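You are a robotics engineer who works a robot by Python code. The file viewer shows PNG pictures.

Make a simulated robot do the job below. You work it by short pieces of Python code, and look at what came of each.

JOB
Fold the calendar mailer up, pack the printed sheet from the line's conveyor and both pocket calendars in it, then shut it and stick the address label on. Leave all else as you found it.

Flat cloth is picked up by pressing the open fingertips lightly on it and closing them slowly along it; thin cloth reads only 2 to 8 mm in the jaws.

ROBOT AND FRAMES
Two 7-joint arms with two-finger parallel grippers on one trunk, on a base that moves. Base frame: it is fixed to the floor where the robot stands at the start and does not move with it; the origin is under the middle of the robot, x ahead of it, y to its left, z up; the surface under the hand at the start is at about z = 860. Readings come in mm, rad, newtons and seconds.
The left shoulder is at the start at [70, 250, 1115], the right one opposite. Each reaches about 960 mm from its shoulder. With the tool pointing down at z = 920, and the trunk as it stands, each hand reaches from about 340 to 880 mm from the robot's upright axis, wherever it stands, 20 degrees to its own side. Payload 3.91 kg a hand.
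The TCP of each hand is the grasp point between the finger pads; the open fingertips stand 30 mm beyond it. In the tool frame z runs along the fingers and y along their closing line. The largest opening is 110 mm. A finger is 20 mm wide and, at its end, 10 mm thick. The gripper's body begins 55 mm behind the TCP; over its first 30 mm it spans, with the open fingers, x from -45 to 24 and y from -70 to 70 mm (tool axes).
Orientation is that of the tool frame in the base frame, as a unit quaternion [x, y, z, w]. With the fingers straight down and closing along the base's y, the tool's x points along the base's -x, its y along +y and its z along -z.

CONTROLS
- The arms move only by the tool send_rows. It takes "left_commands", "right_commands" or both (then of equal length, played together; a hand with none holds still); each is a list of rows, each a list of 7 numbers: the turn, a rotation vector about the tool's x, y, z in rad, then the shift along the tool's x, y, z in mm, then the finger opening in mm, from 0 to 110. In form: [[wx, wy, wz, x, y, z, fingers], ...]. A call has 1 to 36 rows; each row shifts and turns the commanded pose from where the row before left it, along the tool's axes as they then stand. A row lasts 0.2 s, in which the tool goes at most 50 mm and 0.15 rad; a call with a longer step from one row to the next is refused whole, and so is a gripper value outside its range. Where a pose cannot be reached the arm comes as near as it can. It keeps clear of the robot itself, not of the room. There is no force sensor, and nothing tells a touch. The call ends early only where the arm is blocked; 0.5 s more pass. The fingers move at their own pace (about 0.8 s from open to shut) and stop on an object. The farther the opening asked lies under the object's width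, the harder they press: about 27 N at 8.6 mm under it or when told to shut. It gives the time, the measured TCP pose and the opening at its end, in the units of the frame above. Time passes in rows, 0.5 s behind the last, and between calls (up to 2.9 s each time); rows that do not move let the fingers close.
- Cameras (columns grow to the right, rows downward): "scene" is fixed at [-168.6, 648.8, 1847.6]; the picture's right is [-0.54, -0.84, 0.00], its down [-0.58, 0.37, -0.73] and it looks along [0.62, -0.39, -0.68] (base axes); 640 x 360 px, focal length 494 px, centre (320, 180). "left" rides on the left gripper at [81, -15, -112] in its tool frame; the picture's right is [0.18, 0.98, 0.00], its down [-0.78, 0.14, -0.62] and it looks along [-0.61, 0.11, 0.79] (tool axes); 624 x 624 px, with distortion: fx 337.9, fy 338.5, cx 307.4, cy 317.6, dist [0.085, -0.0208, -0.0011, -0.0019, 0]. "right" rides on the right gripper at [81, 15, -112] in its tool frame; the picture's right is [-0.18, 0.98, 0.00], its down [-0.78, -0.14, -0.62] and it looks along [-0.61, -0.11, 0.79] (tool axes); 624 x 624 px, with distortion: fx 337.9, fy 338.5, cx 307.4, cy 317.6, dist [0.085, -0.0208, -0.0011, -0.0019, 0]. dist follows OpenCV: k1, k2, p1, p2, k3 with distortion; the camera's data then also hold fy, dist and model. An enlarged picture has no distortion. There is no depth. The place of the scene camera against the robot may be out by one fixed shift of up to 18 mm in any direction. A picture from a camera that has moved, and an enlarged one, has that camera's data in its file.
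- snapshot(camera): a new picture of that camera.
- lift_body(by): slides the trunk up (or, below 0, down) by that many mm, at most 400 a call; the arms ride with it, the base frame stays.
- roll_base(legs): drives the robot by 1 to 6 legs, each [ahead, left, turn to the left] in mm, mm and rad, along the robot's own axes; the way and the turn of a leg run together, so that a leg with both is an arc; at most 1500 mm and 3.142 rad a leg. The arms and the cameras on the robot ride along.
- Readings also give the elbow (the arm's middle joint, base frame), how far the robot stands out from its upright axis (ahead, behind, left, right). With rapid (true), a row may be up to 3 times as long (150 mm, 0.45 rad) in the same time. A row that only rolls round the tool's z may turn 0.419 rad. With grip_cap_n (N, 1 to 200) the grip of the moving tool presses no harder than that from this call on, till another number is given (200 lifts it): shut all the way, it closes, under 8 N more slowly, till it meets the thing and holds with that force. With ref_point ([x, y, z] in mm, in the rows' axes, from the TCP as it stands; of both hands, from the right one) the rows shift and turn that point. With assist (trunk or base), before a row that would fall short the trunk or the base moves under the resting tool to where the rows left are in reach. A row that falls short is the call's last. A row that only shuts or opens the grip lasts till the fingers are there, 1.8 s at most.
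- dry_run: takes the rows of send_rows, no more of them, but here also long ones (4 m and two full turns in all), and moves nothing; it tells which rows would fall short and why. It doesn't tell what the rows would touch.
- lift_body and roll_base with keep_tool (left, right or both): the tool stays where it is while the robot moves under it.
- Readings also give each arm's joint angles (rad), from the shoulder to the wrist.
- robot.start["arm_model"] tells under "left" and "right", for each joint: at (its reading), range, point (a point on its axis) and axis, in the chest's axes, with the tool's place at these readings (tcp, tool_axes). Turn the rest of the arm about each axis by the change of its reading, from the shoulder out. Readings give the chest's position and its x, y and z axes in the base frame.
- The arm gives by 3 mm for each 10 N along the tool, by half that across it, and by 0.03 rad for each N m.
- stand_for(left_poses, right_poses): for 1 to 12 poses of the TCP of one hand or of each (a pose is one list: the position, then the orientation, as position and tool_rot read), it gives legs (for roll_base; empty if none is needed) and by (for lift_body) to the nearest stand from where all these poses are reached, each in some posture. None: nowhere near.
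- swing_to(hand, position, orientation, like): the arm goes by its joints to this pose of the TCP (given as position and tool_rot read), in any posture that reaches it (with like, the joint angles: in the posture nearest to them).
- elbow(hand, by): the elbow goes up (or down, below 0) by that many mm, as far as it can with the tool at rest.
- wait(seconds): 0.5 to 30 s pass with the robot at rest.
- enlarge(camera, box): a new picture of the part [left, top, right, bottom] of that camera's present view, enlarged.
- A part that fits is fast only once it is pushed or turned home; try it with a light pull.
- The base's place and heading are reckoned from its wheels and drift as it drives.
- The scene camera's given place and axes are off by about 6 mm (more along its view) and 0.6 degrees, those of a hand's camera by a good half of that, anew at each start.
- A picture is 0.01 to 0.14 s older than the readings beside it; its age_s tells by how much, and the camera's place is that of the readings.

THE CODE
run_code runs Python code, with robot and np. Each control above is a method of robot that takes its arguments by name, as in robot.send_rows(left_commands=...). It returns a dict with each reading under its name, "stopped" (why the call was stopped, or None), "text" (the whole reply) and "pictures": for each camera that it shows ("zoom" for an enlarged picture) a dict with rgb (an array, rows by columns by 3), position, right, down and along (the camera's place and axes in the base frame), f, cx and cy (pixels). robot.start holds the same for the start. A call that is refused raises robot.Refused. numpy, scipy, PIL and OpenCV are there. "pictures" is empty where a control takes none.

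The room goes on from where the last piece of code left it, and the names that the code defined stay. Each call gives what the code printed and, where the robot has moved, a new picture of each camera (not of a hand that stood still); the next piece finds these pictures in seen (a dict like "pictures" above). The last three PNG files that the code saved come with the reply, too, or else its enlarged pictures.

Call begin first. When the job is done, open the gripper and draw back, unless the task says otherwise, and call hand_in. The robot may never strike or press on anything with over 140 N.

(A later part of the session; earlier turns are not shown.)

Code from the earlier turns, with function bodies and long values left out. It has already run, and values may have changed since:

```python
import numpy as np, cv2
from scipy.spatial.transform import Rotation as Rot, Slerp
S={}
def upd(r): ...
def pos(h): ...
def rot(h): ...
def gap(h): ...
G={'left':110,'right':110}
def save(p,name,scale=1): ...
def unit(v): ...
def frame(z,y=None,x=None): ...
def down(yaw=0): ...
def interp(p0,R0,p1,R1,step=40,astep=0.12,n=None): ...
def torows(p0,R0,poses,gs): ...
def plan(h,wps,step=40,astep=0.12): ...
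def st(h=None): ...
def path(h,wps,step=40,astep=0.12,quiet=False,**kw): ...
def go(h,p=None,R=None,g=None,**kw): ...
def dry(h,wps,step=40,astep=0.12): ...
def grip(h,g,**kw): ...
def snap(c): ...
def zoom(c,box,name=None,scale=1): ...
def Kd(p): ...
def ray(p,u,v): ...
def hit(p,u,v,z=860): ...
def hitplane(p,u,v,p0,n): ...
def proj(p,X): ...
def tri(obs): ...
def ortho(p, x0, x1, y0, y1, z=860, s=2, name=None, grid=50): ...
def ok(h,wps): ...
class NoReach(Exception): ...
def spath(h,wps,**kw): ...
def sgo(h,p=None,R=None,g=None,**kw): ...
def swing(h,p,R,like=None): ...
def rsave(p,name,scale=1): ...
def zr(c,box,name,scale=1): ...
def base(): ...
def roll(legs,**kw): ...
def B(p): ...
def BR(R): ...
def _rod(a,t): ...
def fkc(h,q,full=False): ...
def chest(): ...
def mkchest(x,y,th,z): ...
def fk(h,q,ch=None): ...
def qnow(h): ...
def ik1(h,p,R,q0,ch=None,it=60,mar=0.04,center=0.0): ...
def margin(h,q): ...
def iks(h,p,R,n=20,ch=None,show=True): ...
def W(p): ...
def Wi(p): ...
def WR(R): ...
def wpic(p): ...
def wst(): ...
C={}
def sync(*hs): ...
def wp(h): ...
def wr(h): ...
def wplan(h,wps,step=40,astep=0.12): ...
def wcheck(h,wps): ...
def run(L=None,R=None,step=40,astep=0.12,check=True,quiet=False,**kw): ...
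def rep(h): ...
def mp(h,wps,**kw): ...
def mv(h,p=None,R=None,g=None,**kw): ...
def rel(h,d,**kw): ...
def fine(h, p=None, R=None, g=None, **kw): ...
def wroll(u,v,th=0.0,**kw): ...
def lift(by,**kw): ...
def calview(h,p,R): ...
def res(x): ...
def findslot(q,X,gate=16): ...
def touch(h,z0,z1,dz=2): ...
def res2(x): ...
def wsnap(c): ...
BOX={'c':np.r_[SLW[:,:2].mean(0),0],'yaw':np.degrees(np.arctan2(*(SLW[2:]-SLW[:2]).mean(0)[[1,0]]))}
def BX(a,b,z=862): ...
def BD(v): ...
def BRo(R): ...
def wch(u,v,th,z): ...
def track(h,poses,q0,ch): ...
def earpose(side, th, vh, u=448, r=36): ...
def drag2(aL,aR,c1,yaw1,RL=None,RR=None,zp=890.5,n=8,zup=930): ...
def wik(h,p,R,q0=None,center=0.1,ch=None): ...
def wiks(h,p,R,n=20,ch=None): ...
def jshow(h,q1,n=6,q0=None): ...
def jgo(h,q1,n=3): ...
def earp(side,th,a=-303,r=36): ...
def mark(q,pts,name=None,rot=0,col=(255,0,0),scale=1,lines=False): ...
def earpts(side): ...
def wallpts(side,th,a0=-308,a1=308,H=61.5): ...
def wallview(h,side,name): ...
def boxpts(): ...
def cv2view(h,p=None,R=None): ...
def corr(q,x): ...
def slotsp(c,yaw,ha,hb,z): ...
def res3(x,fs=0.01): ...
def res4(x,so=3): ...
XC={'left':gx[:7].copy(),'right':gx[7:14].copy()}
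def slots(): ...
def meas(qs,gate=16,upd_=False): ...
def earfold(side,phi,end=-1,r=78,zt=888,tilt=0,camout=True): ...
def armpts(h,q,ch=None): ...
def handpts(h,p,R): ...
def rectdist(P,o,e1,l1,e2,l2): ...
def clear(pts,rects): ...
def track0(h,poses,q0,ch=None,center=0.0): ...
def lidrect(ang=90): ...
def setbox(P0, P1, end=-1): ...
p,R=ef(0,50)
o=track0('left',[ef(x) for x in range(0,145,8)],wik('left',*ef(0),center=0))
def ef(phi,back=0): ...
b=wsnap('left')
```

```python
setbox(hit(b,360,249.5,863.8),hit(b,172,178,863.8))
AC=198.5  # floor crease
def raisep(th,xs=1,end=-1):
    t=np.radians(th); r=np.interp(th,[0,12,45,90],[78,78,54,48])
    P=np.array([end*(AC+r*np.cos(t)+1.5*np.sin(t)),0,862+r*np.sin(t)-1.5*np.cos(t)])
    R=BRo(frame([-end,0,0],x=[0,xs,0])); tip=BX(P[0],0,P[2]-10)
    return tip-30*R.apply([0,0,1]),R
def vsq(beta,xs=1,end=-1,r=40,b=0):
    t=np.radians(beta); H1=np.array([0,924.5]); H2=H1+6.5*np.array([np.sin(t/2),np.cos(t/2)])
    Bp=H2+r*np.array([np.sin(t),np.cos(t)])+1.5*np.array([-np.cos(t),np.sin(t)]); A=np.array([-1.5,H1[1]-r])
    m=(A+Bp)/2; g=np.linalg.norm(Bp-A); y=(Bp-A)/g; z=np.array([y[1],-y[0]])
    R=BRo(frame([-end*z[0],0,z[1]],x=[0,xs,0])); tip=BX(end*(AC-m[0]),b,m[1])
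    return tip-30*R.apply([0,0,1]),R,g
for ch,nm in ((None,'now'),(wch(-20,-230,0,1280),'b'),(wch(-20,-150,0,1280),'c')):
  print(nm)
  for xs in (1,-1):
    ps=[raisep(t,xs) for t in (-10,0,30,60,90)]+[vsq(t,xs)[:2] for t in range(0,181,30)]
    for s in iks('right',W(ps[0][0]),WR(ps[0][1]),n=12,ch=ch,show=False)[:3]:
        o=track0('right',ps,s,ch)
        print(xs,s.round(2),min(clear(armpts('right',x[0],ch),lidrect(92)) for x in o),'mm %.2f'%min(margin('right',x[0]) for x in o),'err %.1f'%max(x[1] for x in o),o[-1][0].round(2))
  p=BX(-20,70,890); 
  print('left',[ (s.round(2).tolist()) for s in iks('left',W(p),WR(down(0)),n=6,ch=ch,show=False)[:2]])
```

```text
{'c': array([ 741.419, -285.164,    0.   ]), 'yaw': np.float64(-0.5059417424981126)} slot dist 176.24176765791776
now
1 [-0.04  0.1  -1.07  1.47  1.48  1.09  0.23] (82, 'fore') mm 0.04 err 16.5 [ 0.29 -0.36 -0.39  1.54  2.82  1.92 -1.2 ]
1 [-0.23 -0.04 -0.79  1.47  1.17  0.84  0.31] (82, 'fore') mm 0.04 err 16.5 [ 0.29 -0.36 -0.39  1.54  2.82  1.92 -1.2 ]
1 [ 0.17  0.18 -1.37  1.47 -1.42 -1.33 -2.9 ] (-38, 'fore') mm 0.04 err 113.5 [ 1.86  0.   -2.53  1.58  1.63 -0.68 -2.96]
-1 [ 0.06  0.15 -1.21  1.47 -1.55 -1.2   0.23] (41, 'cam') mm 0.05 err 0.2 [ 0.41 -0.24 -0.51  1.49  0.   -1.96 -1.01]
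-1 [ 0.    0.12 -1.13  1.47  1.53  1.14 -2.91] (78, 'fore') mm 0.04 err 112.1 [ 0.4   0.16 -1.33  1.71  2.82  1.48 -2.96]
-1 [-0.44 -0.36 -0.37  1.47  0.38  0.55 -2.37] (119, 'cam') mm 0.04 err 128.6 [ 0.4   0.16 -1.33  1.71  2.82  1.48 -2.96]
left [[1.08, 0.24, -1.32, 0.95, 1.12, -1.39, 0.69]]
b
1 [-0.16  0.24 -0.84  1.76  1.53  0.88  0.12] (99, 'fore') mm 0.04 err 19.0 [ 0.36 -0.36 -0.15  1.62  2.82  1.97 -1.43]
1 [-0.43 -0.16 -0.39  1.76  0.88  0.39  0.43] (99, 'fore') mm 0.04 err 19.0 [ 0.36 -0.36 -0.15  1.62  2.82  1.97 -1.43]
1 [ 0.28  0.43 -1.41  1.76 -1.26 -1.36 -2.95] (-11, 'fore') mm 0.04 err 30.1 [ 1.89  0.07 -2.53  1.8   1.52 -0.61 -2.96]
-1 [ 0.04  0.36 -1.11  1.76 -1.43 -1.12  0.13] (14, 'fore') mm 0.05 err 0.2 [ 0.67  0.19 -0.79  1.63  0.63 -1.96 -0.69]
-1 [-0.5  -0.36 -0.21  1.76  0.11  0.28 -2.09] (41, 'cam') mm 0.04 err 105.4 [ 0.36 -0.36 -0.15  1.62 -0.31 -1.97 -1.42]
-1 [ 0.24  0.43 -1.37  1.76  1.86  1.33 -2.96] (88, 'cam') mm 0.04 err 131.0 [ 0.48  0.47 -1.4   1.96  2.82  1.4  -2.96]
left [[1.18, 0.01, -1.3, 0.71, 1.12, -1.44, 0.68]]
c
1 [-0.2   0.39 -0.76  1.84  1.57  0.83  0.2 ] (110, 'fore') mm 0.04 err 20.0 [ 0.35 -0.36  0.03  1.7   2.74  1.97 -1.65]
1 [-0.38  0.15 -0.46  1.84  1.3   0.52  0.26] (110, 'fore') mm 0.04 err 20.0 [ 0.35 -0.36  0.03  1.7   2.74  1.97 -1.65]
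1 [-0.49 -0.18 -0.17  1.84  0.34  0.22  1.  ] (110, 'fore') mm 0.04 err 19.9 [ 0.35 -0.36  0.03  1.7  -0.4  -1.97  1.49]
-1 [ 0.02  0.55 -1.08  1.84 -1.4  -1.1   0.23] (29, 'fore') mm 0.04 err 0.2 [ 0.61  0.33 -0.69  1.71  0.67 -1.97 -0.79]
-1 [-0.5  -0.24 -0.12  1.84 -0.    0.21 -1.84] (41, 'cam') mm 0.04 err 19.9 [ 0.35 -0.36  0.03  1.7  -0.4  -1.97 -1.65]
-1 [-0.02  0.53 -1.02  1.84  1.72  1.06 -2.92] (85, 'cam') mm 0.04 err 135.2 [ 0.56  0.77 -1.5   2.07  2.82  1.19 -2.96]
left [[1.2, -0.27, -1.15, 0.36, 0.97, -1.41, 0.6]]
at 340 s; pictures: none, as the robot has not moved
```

```python
Rp=BRo(down(-90))
mp('left',[([600,-200,1040],down(-60)),(BX(-25,70,960),Rp,70)],quiet=True); sync('left')
mv('left',BX(-25,70,902),Rp,step=20); sync('left')
mv('left',BX(-25,70,888),Rp,step=4)
p,R=raisep(-10,-1); p0=p+[-90,0,-5]
qr=wik('right',p0,R,[0.06,0.15,-1.21,1.47,-1.55,-1.2,0.23],center=0.05); print(qr); jshow('right',qr,6); print(S['left_elbow'],Wi(S['left_elbow']))
```

```text
left [ 716.9 -215.4  902.3] err [-0.1 -0.4  0.3] aerr [-0.004  0.002 -0.002] gap 69.8 t 345.2
left [ 716.9 -214.4  891.8] err [-0.1  0.5  3.8] aerr [ 0.005 -0.004  0.006] gap 70.1 t 346.3
[-0.086  0.173 -1.26   1.529 -1.669 -1.284  0.238]
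0 tcp [ 413. -796. 1001.] z [ 0.29  0.   -0.96] elbow [  61. -972. 1321.] wrist [ 357. -797. 1183.]
1 tcp [ 478. -798.  955.] z [ 0.41 -0.24 -0.88] elbow [ 156. -964. 1303.] wrist [ 399. -752. 1122.]
2 tcp [ 533. -731.  899.] z [ 0.62 -0.27 -0.73] elbow [ 227. -931. 1237.] wrist [ 414. -680. 1039.]
3 tcp [ 545. -616.  844.] z [ 0.81 -0.14 -0.57] elbow [ 255. -877. 1141.] wrist [ 391. -589.  952.]
4 tcp [ 507. -486.  809.] z [ 0.93 -0.   -0.38] elbow [ 228. -803. 1041.] wrist [ 331. -486.  881.]
5 tcp [ 434. -372.  806.] z [ 0.98  0.05 -0.17] elbow [ 154. -716.  966.] wrist [ 247. -381.  839.]
6 tcp [ 346. -283.  832.] z [ 1.   -0.01 -0.  ] elbow [  51. -621.  935.] wrist [ 156. -281.  832.]
[449.7, 146.0, 1266.8] [ 472.806    0.967 1266.8  ]
at 346 s; pictures: scene, left
```

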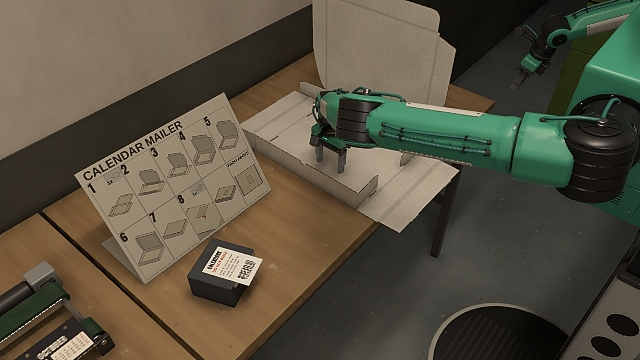

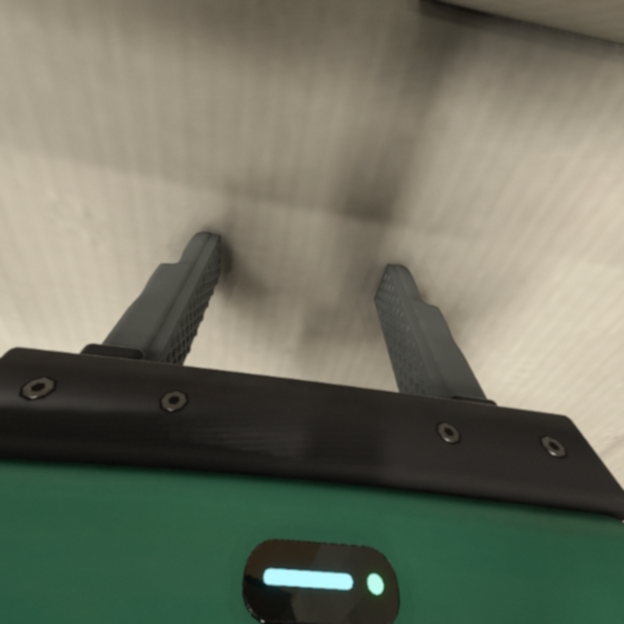

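```python
wps=[([370,-740,960],frame([0.4,0,-0.9],x=[0,-1,0]),0),([360,-600,850],frame([0.8,0,-0.6],x=[0,-1,0])),([350,-450,820],frame([1,0,-0.15],x=[0,-1,0])),(p0,R)]
poses,_=wplan('right',wps); o=track0('right',poses,qnow('right'))
print(o[-1][0].round(2),min(margin('right',x[0]) for x in o),max(x[1] for x in o))
mp('right',wps); sync('right'); wst(); print(Wi(S['right_elbow']))
seq=[raisep(t,-1) for t in (-10,0,30,60,90)]+[vsq(t,-1)[:2] for t in range(0,181,30)]
print(wcheck('right',seq))
```

```text
[ 0.57  0.09 -2.13  1.53 -0.93 -1.97  0.43] 0.040000000000000036 0.122366855384805
right [ 347.6 -281.5  833.3] err [1.2 0.9 1.3] aerr [-0.001 -0.001  0.001] gap 0.0 t 352.6
left [ 717.175 -214.512  891.8  ] z [-0.002 -0.001 -1.   ] y [ 1.    -0.005 -0.002] gap 70.2 q [ 1.421  0.215 -2.059  0.997  1.735 -1.054 -0.796]
right [ 347.579 -281.535  833.3  ] z [ 1.    -0.008  0.001] y [ 0.001 -0.001 -1.   ] gap 0.0 q [ 0.333  0.194 -1.812  1.538 -1.234 -1.73   0.29 ]
base [   9.428 -317.51 ] -0.001878958637635153 chest z 1331.8
[ 201.576 -624.899  956.6  ]
True
at 353 s; pictures: scene, right
```

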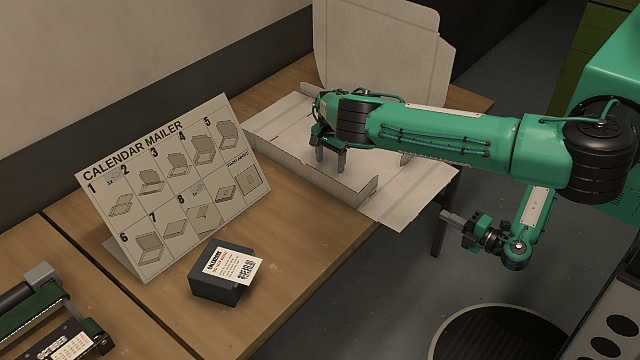

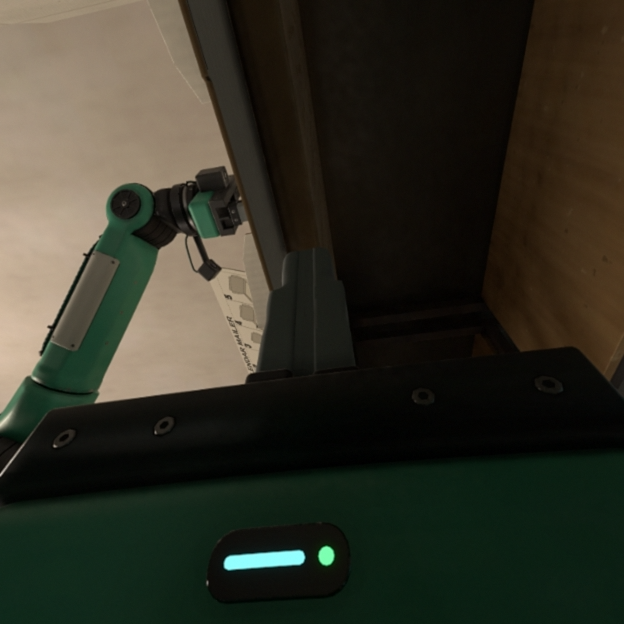

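```python
mv('right',*raisep(-10,-1),step=25)
mp('right',[raisep(t,-1) for t in np.arange(-4,46,4)])
zoom('scene',[280,100,520,280],'a.png',1.3)
mp('right',[raisep(t,-1) for t in np.arange(48,89,4)])
zoom('scene',[280,100,520,280],'b.png',1.3); rep('left')
```

```text
right [ 434.5 -284.6  834.7] err [-1.8 -2.1 -2.3] aerr [-0.002  0.    -0.002] gap 0.0 t 354.4
right [ 469.5 -284.9  887.3] err [-3.  -2.1 -1.6] aerr [-0.002  0.    -0.002] gap 0.0 t 357.5
right [ 507.5 -284.2  899.5] err [-2.3 -1.1 -0.7] aerr [-0.    -0.007  0.001] gap 0.0 t 360.1
left [ 719.2 -213.5  892.9] err [2.2 1.5 4.9] aerr [ 0.002 -0.006  0.008] gap 69.0 t 360.1
at 360 s; pictures: scene, right, a.png, b.png
```

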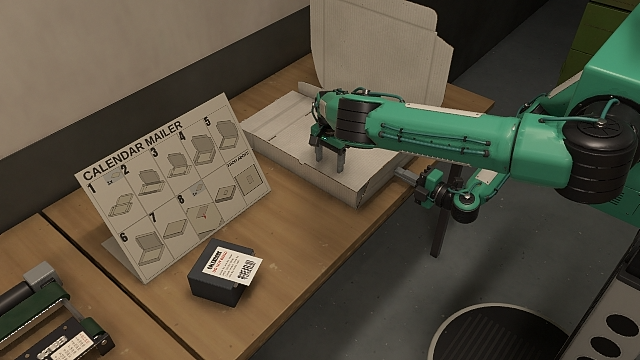

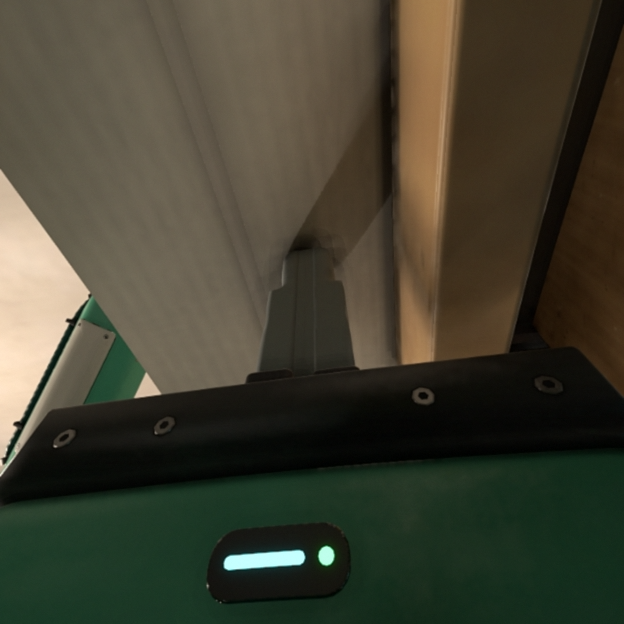

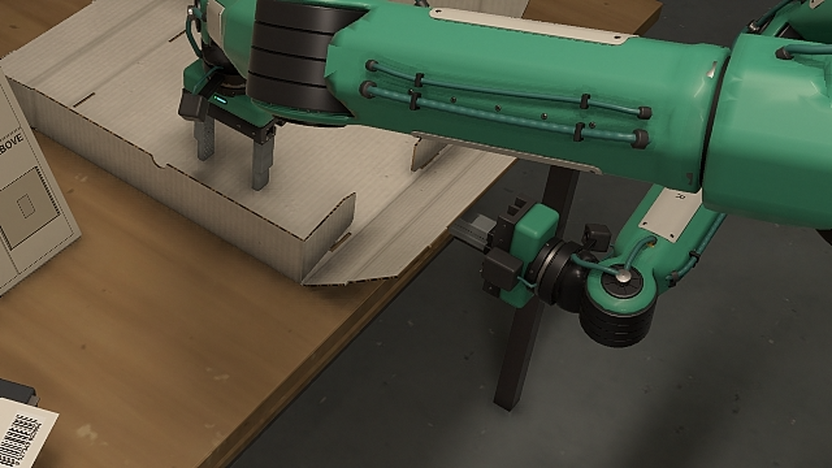

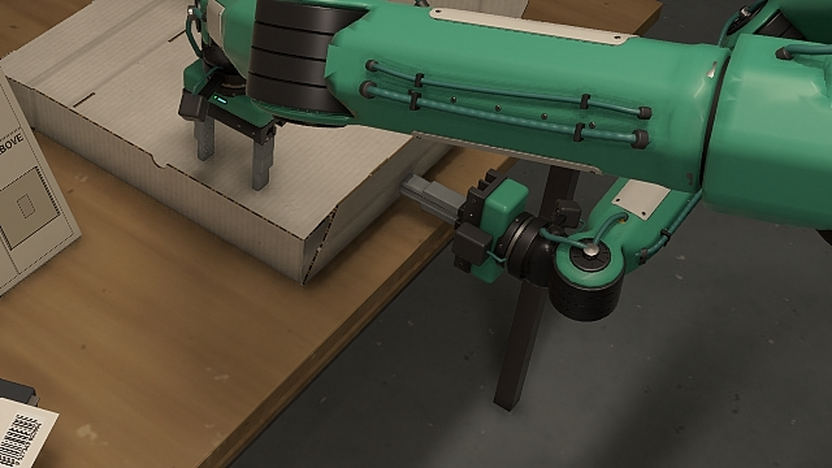

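```python
def vpath(betas,xs=-1,end=-1,h='right',extra=0,r=40,b=0):
    out=[]; g0=G[h]
    for be in betas:
        p,R,g=vsq(be,xs,end,r,b); g=max(g-extra,0)
        if abs(g-g0)>=3.5: g0=round(g,1)
        out.append((p,R,g0))
    return out
p,R,g=vsq(0,-1); pa_=C['right'][0].copy(); pe=p-BD([3,0,0])
mp('right',[(pa_+(pe-pa_)*i/8,R,g*i/8) for i in range(1,9)])
mp('right',vpath(np.arange(0,46,5)))
save(snap('right'),'a.png')
mp('right',vpath(np.arange(50,91,4)))
zoom('scene',[280,100,520,280],'b.png',1.3); rep('left')
```

```text
right [ 507.2 -286.1  926.4] err [-1.3 -3.  -1.4] aerr [-0.002  0.    -0.006] gap 86.6 t 362.0
right [ 525.9 -285.2  934.1] err [-3.4 -2.   0.4] aerr [ 0.002 -0.015  0.   ] gap 83.4 t 364.4
right [ 542.  -284.9  929.6] err [-1.2 -1.5  0.8] aerr [ 0.    -0.013 -0.001] gap 67.7 t 366.9
left [ 719.  -213.7  892.8] err [2.  1.2 4.8] aerr [ 0.001 -0.002  0.008] gap 69.3 t 366.9
at 367 s; pictures: scene, right, a.png, b.png
```

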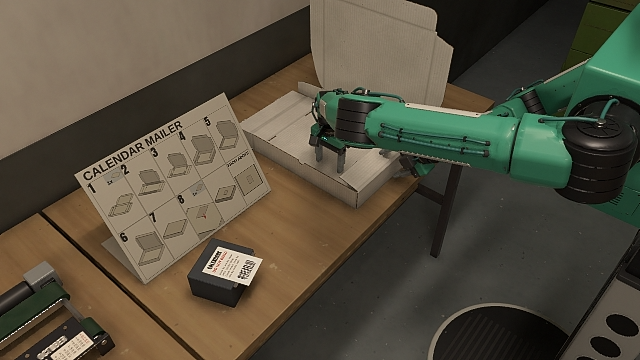

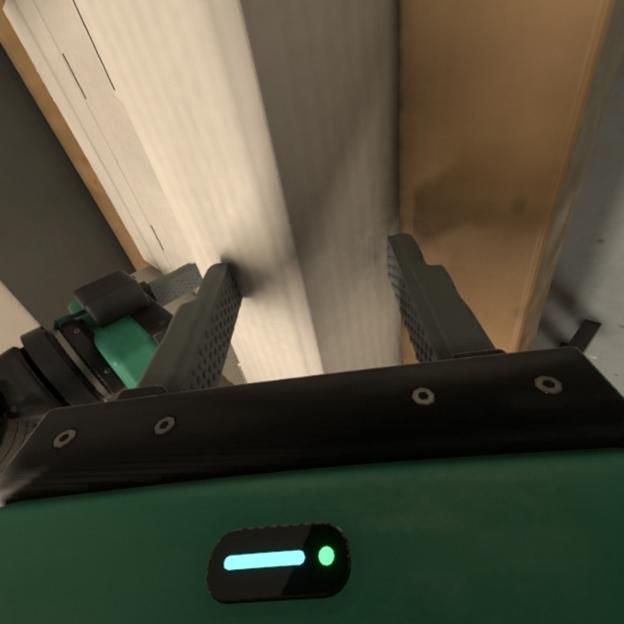

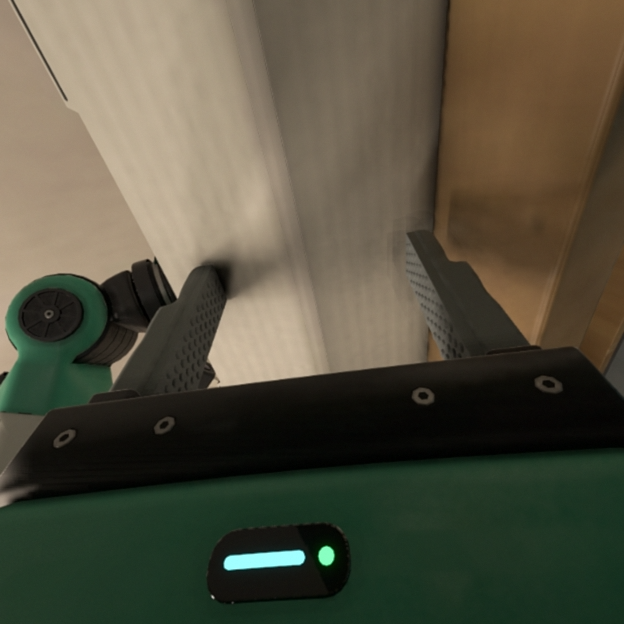

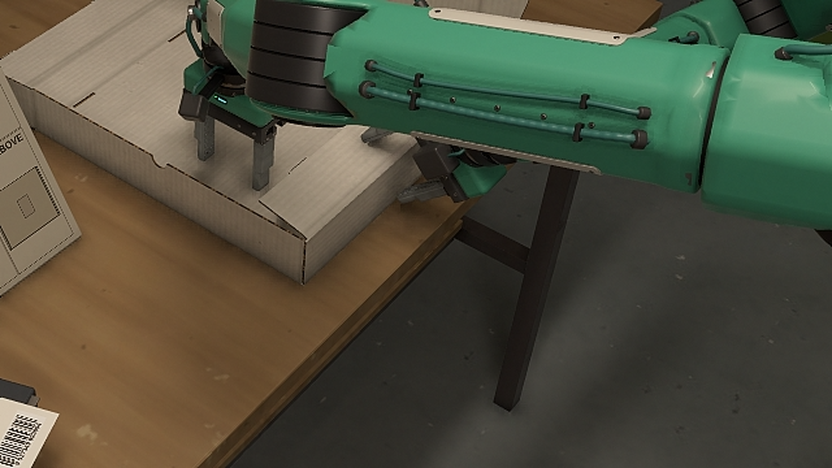

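```python
mp('right',vpath(np.arange(94,115,4),extra=2)); print(G)
mp('right',vpath(np.arange(118,136,4),extra=2)); print(G)
zoom('scene',[300,130,440,230],'b.png',1.5); rep('left'); print(Wi(S['right_elbow']),clear(armpts('right',qnow('right')),lidrect(92)))
```

```text
right [ 547.1 -284.5  925.4] err [-0.  -1.1  1.4] aerr [ 0.007 -0.013  0.002] gap 53.8 t 368.4
{'left': 70, 'right': np.float64(52.8)}
right [ 547.6 -285.6  921.9] err [-0.8 -2.1  1.9] aerr [-0.001 -0.019 -0.001] gap 39.5 t 369.9
{'left': 70, 'right': np.float64(38.5)}
left [ 717.  -213.8  892.7] err [-0.1  1.1  4.7] aerr [ 0.001 -0.002  0.008] gap 69.8 t 369.9
[ 335.543 -625.537 1027.8  ] (30, 'fore')
at 370 s; pictures: scene, right, b.png
```

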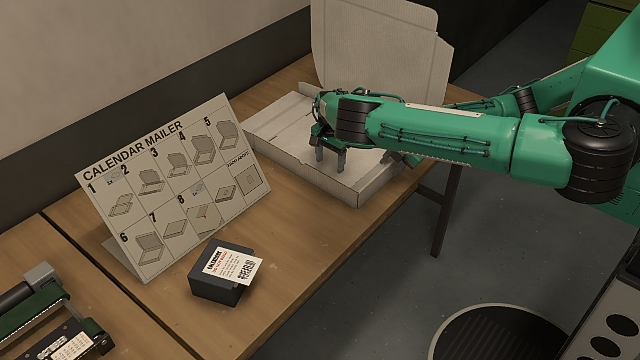

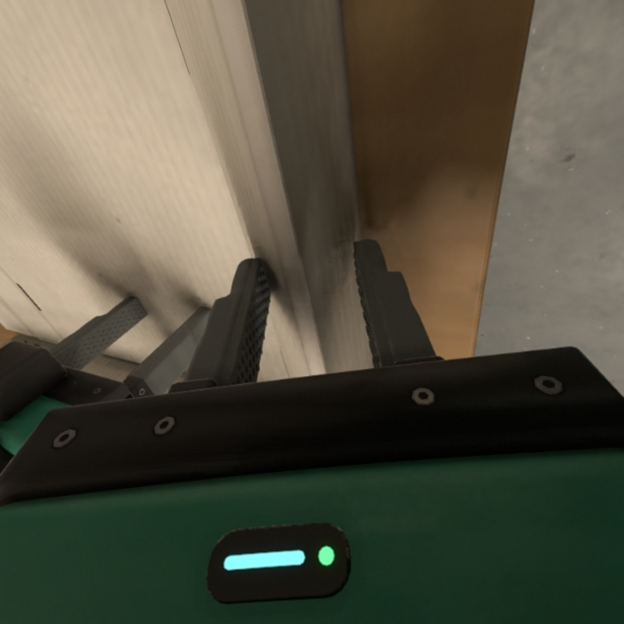

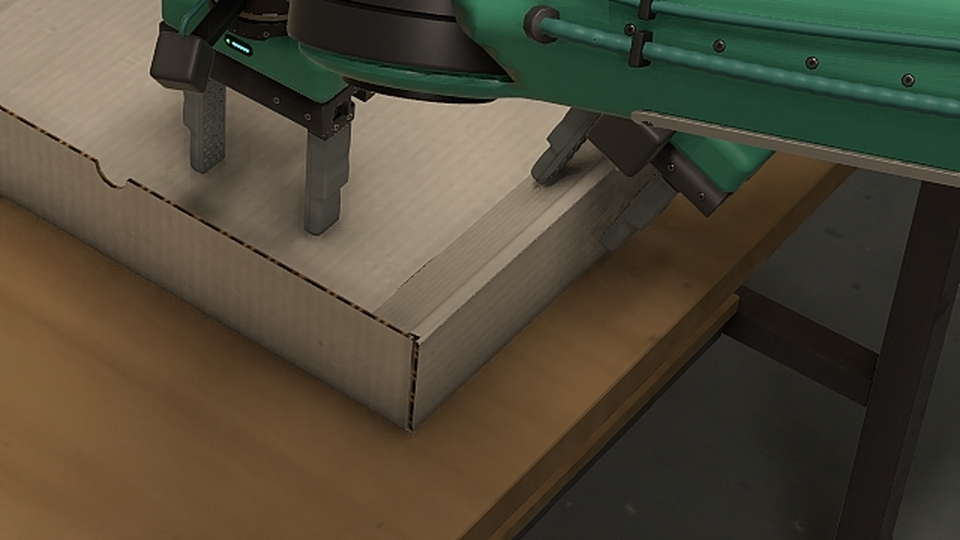

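```python
r=upd(robot.elbow(hand='right',by=160)); rep('right'); print(Wi(S['right_elbow']),qnow('right'),clear(armpts('right',qnow('right')),lidrect(92)))
mp('right',vpath(np.arange(138,163,4),extra=2)); print(G); print(clear(armpts('right',qnow('right')),lidrect(92)))
mp('right',vpath(np.arange(165,181,3),extra=2)); print(G)
zoom('scene',[300,130,440,230],'b.png',1.5)
mv('right',g=0,check=False); rep('left')
zoom('scene',[300,130,440,230],'c.png',1.5);
```

```text
right [ 549.5 -285.9  919.6] err [ 1.1 -2.4 -0.4] aerr [-0.005 -0.017 -0.002] gap 39.8 t 371.3
[ 444.694 -643.181 1185.2  ] [ 1.203  0.23  -1.782  1.703  0.733 -1.363  0.089] (-18, 'fore')
right [ 553.6 -288.5  919.8] err [ 6. -5.  4.] aerr [-0.009 -0.033 -0.009] gap 26.0 t 373.1
{'left': 70, 'right': np.float64(22.7)}
(-42, 'fore')
right [ 554.2 -286.7  922. ] err [ 8.  -3.2  7.5] aerr [-0.014 -0.049  0.01 ] gap 22.5 t 374.6
{'left': 70, 'right': np.float64(9.6)}
right [ 554.2 -286.6  922. ] err [ 8.  -3.1  7.5] aerr [-0.016 -0.046  0.01 ] gap 22.5 t 375.1
left [ 716.4 -212.5  893. ] err [-0.7  2.5  5. ] aerr [0.006 0.002 0.005] gap 69.9 t 375.1
at 375 s; pictures: scene, right, b.png, c.png
```

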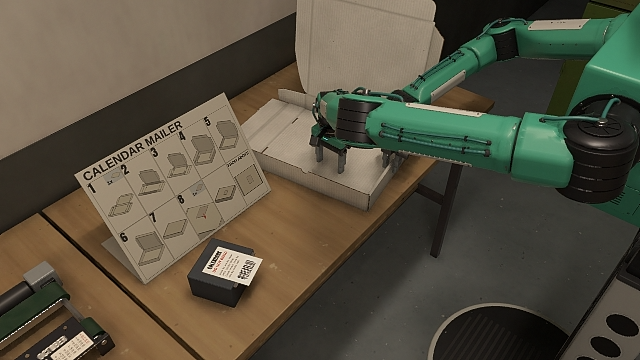

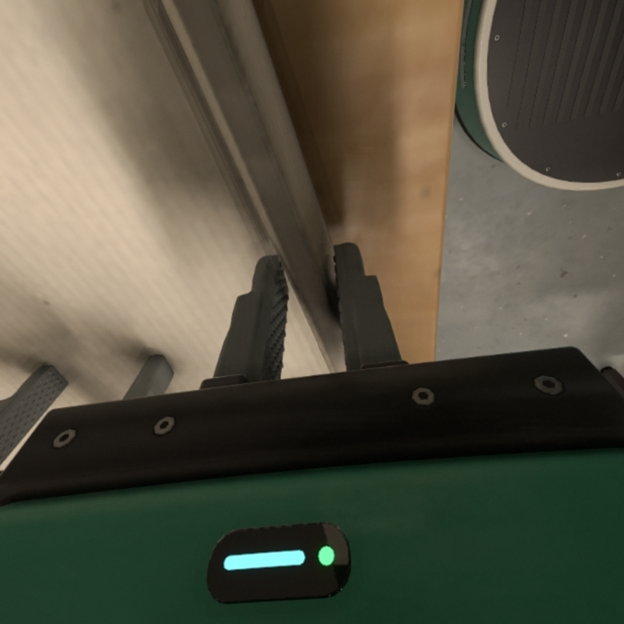

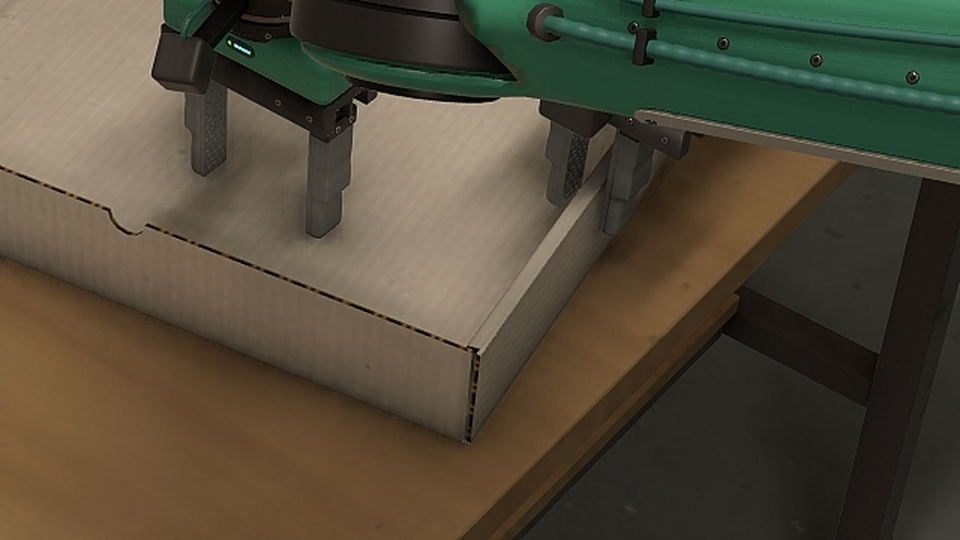

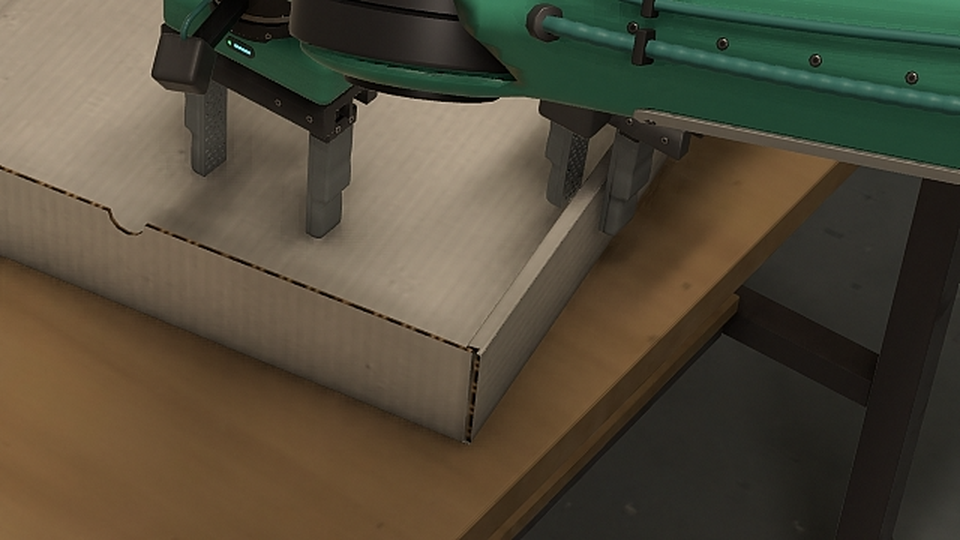

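```python
z=wpic(zoom('scene',[300,130,440,230]))
def sh(u,v,zz): return hit(z,u/1.5,v/1.5,zz)
b0=[sh(414,338,924),sh(128,180,923.5)]; b1=[sh(474,349,924),sh(146,226,923.5)]
def ang(d): return np.degrees(np.arctan2(d[1],d[0]))
print(b0,b1,ang(b0[1]-b0[0]),ang(b1[1]-b1[0]),'model corner',BX(-198.5,164,924))
dy=ang(b1[1]-b1[0])-ang(b0[1]-b0[0]); corner=BX(-198.5,164,0)+(b1[0]-b0[0])
BOX0=dict(BOX); BOX['yaw']=BOX0['yaw']+dy; BOX['c']=corner-BD([-198.5,164,0]); BOX['c'][2]=0; print(BOX)
print('now',clear(armpts('right',qnow('right')),lidrect(90)))
p,R,_=fk('right',qnow('right'))
def swivel(h,n=24):
    # postures for the present tool pose along the elbow circle
    p,R,_=fk(h,qnow(h)); out=[]
    for sgn in (1,-1):
        q=qnow(h); prev=None
        for i in range(n):
            pp,RR,pts,axs=fkc(h,q,True); J=np.r_[np.cross(axs,pp-pts).T/300,axs.T]
            nv=np.linalg.svd(J)[2][-1]
            nv=nv*sgn*np.sign(nv[0]) if prev is None else nv*np.sign(nv@prev)
            prev=nv; q,e,a=ik1(h,p,R,q+0.2*nv)
            if e>1 or margin(h,q)<0.045: break
            out.append((sgn*(i+1),q.copy()))
    return sorted(out,key=lambda x:x[0])
for i,q in swivel('right'): print(i,q.round(2),Wi(fk('right',q)[2][3]).round(),clear(armpts('right',q),lidrect(90)))
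print(Wi(S['right_elbow']))
```

```text
[array([ 559.649, -117.588,  924.   ]), array([ 746.072, -117.499,  923.5  ])] [array([ 532.392, -130.17 ,  924.   ]), array([715.328, -96.191, 923.5  ])] 0.027500730479538698 10.52233294565881 model corner [ 544.375 -119.418  924.   ]
{'c': array([ 741.056, -259.082,    0.   ]), 'yaw': np.float64(9.98889047268116)}
now (-19, 'fore')
-12 [ 0.37 -0.3  -0.44  1.51 -0.14 -1.94 -1.12] [ 234. -444.  986.] (56, 'cam')
-11 [ 0.41 -0.22 -0.52  1.51 -0.02 -1.95 -1.02] [ 250. -471.  985.] (56, 'cam')
-10 [ 0.46 -0.15 -0.61  1.51  0.11 -1.94 -0.92] [ 267. -498.  987.] (56, 'cam')
-9 [ 0.51 -0.09 -0.7   1.51  0.23 -1.93 -0.83] [ 286. -523.  994.] (56, 'cam')
-8 [ 0.56 -0.02 -0.79  1.51  0.35 -1.9  -0.73] [ 305. -546. 1004.] (55, 'fore')
-7 [ 0.63  0.03 -0.89  1.51  0.47 -1.86 -0.65] [ 324. -568. 1017.] (43, 'fore')
-6 [ 0.7   0.08 -0.99  1.51  0.58 -1.82 -0.56] [ 344. -587. 1034.] (31, 'fore')
-5 [ 0.77  0.13 -1.1   1.51  0.69 -1.76 -0.49] [ 364. -604. 1054.] (19, 'fore')
-4 [ 0.85  0.16 -1.21  1.51  0.79 -1.7  -0.42] [ 383. -617. 1078.] (9, 'fore')
-3 [ 0.94  0.19 -1.32  1.51  0.89 -1.63 -0.35] [ 401. -627. 1103.] (0, 'fore')
-2 [ 1.03  0.21 -1.44  1.51  0.99 -1.55 -0.3 ] [ 418. -633. 1131.] (-8, 'fore')
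-1 [ 1.12  0.21 -1.56  1.51  1.08 -1.47 -0.25] [ 434. -636. 1161.] (-15, 'fore')
1 [ 1.3   0.19 -1.8   1.51  1.26 -1.29 -0.17] [ 459. -629. 1223.] (-22, 'fore')
2 [ 1.39  0.17 -1.92  1.51  1.34 -1.2  -0.14] [ 468. -619. 1254.] (-29, 'fore')
3 [ 1.47  0.13 -2.03  1.51  1.43 -1.1  -0.12] [ 474. -606. 1286.] (-33, 'fore')
4 [ 1.55  0.09 -2.15  1.51  1.52 -1.   -0.11] [ 478. -589. 1316.] (-33, 'fore')
5 [ 1.63  0.03 -2.26  1.51  1.62 -0.9  -0.11] [ 479. -569. 1344.] (-27, 'fore')
6 [ 1.69 -0.03 -2.36  1.51  1.73 -0.81 -0.13] [ 476. -546. 1369.] (-16, 'fore')
7 [ 1.75 -0.09 -2.46  1.51  1.84 -0.71 -0.16] [ 472. -521. 1391.] (-1, 'fore')
[ 447.965 -634.99  1191.1  ]
at 375 s; pictures: 511_zoom.png
```

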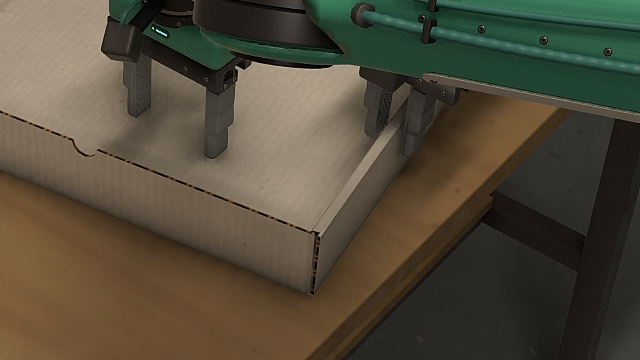

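```python
r=upd(robot.elbow(hand='right',by=-185)); rep('right'); rep('left'); print(Wi(S['right_elbow']),qnow('right'),clear(armpts('right',qnow('right')),lidrect(90)))
z=zoom('scene',[300,130,440,230],'b.png',1.5); print(r['text'][:300])
```

```text
right [ 549.5 -285.7  922.3] err [ 3.4 -2.3  7.8] aerr [-0.011 -0.033  0.015] gap 22.3 t 376.7
left [ 716.2 -213.9  892.4] err [-0.8  1.1  4.4] aerr [ 0.003 -0.     0.001] gap 69.9 t 376.7
[ 303.779 -544.165  999.2  ] [ 0.559 -0.024 -0.787  1.527  0.363 -1.913 -0.735] (56, 'cam')
clock: 376.7
left_position: [747.3, 16.2, 892.4]
left_tool_rot: [0.592, 0.806, 0.001, -0.001]
left_finger_gap: 69.9
left_joint angles: [1.422, 0.22, -2.061, 1.005, 1.733, -1.052, -0.794]
left_elbow: [449.7, 140.2, 1264.0]
right_position: [610.7, -103.3, 922.3]
right_tool_rot: [0.81, -0.586, 0.014, -
at 377 s; pictures: scene, right, b.png
```

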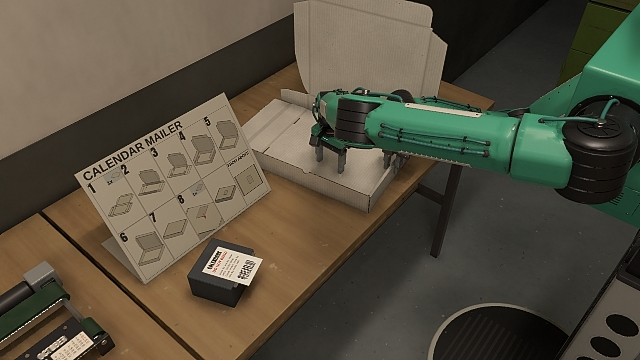

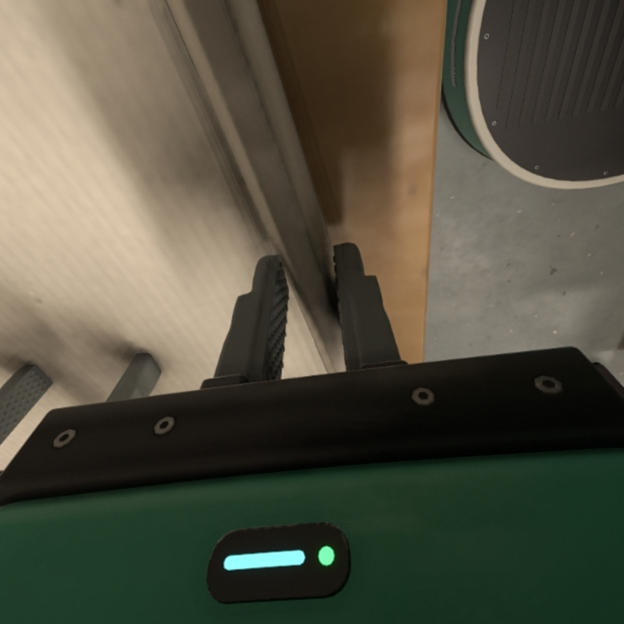

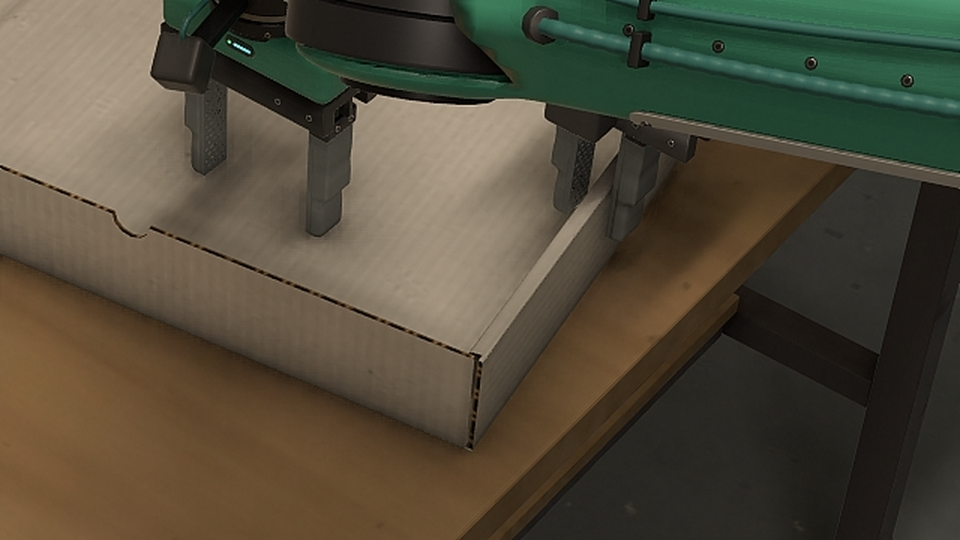

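```python
BOX['yaw']=10.3; BOX['c']=np.array([738.5,-259,0])
p,R,g=vsq(180,-1,b=5); print(p)
p=np.array([548.5,-286,921.5])
mv('right',p,R,step=2,astep=0.03); rep('left')
zoom('scene',[300,130,440,230],'b.png',1.5); zoom('right',[120,0,420,300],'a.png',1.3);
```

```text
[ 545.502 -288.992  914.5  ]
right [ 550.3 -286.9  921.6] err [ 1.8 -0.9  0.1] aerr [ 0.    -0.021 -0.017] gap 19.7 t 378.5
left [ 716.2 -213.9  892.3] err [-0.8  1.1  4.3] aerr [ 0.    -0.     0.001] gap 69.9 t 378.5
at 379 s; pictures: scene, right, b.png, a.png
```

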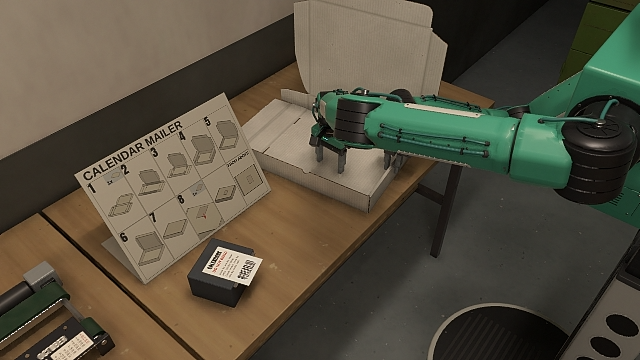

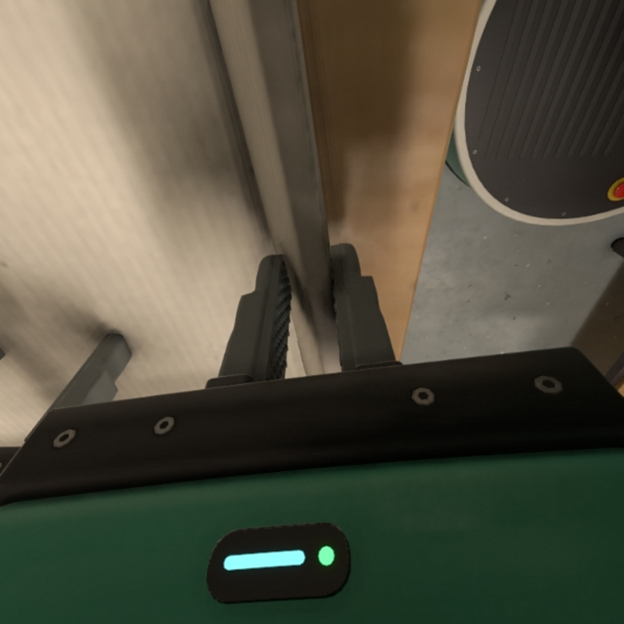

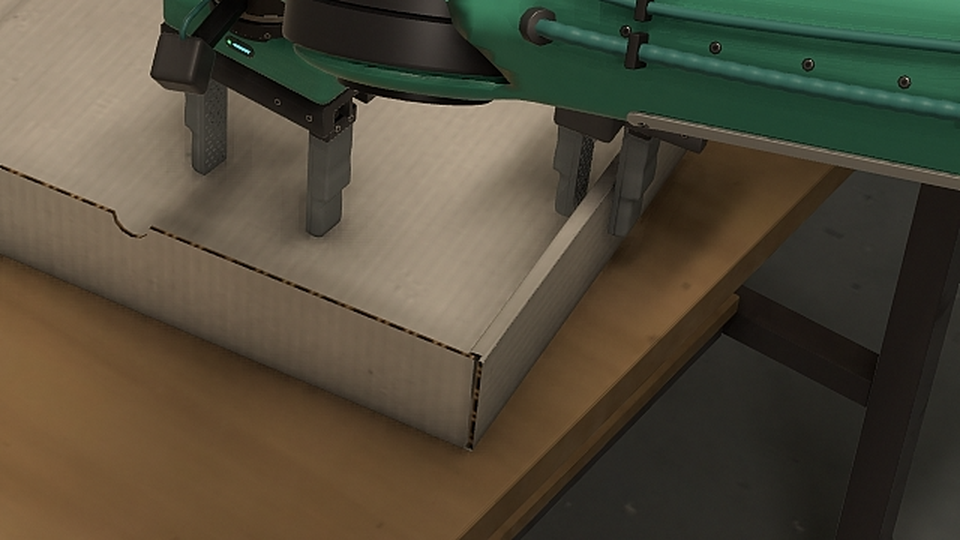

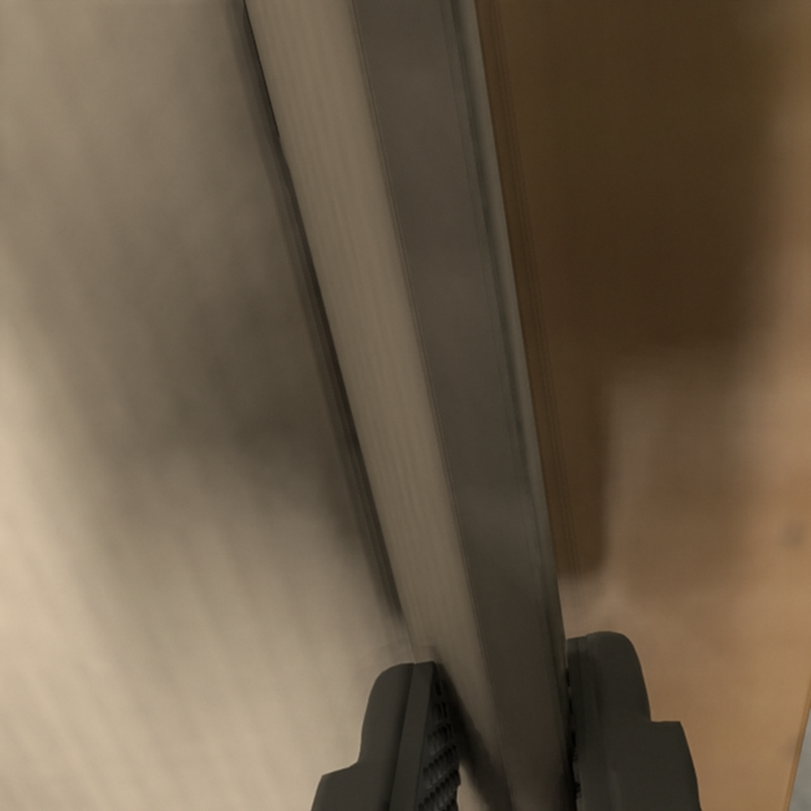

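```python
ao=wp('right')-BD([gap('right')/2,0,0]); ao[2]=0   # outer pad plane
R=BRo(frame([0,0,-1],x=[0,-1,0]))
def pin(g,z,gg=None): return (ao+BD([g/2,0,0])+[0,0,z],R,g if gg is None else gg)
mp('right',[pin(26,921.5),pin(32,921.5)],check=False)
mp('right',[pin(32,902)],step=3,check=False)
mp('right',[pin(27,902),pin(23,902,19),pin(20,902,10),pin(18,902,0)],check=False); rep('left')
zoom('right',[120,0,420,300],'a.png',1.3);
```

```text
right [ 555.6 -288.9  919.3] err [-0.7 -3.1 -2.2] aerr [-0.005 -0.004 -0.   ] gap 31.9 t 379.5
right [ 555.4 -287.5  901.3] err [-1.  -1.7 -0.7] aerr [-0.002 -0.001 -0.   ] gap 32.0 t 381.4
right [ 551.4 -288.7  899.5] err [ 1.9 -1.7 -2.5] aerr [ 0.001 -0.023 -0.01 ] gap 24.3 t 382.6
left [ 717.  -213.6  893.3] err [0.  1.3 5.3] aerr [ 0.    -0.     0.006] gap 69.7 t 382.6
at 383 s; pictures: scene, right, a.png
```

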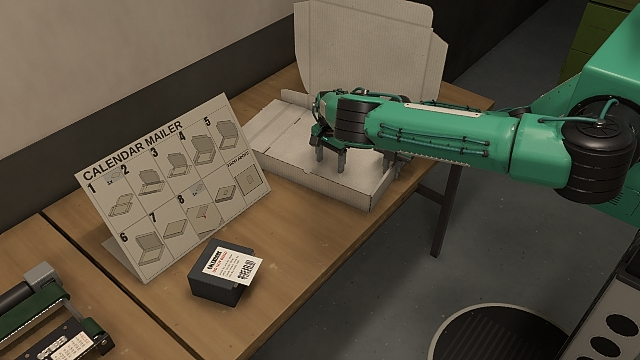

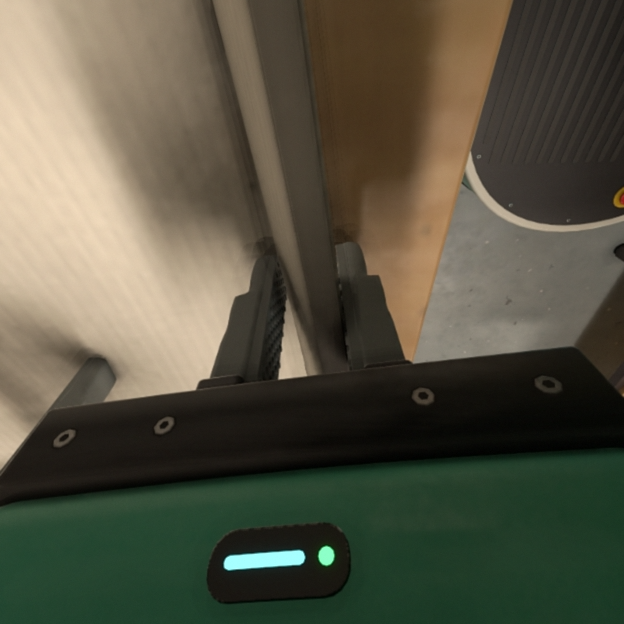

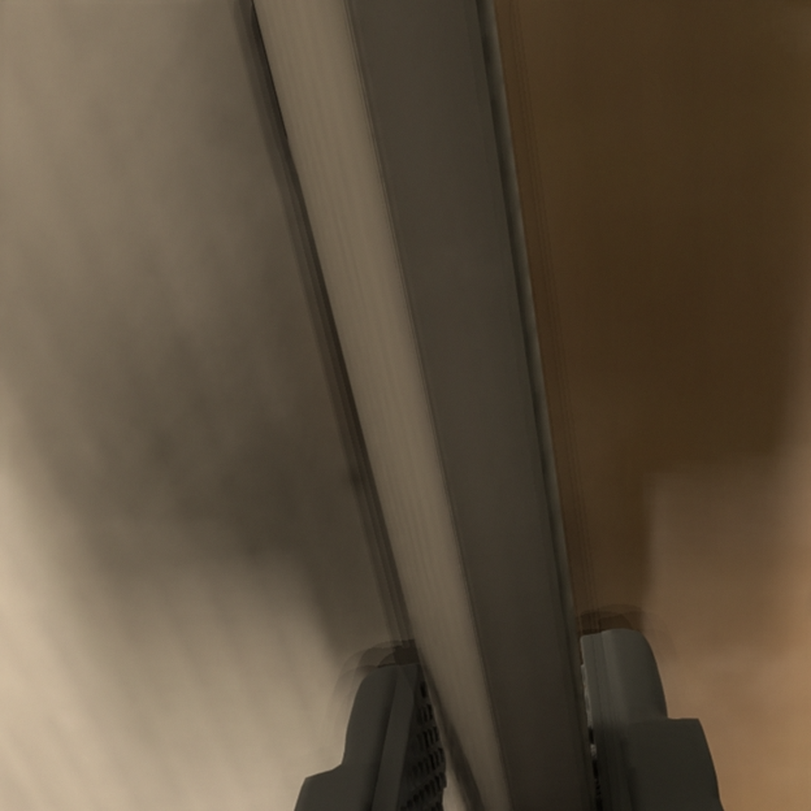

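```python
zoom('scene',[345,175,405,215],'b.png',1.8)
q=corr(wpic(zoom('right',[190,0,330,140],'a.png',1.5)),XC['right'])
q0=wsnap('right')
def toB(P): return Rot.from_euler('z',-BOX['yaw'],degrees=True).apply(np.array(P)-BOX['c'])
for nm,uv,zz in [('outer top',(300,0),926),('outer top2',(330,230),926),('strip in',(248,0),926),('strip in2',(289,240),926),('low edge',(214,0),865),('low edge2',(270,235),865)]:
    print(nm,toB(hit(q0,*uv,zz)).round(1))
print(toB(q0['position']),toB(wp('right')))
```

```text
outer top [-203.5  -74.7  926. ]
outer top2 [-202.9  -33.5  926. ]
strip in [-194.7  -76.3  926. ]
strip in2 [-192.1  -32.6  926. ]
low edge [-176.3  -83.3  865. ]
low edge2 [-173.8   -8.9  865. ]
[-205.909  -69.267 1007.365] [-189.394    4.206  899.5  ]
at 383 s; pictures: b.png, a.png
```

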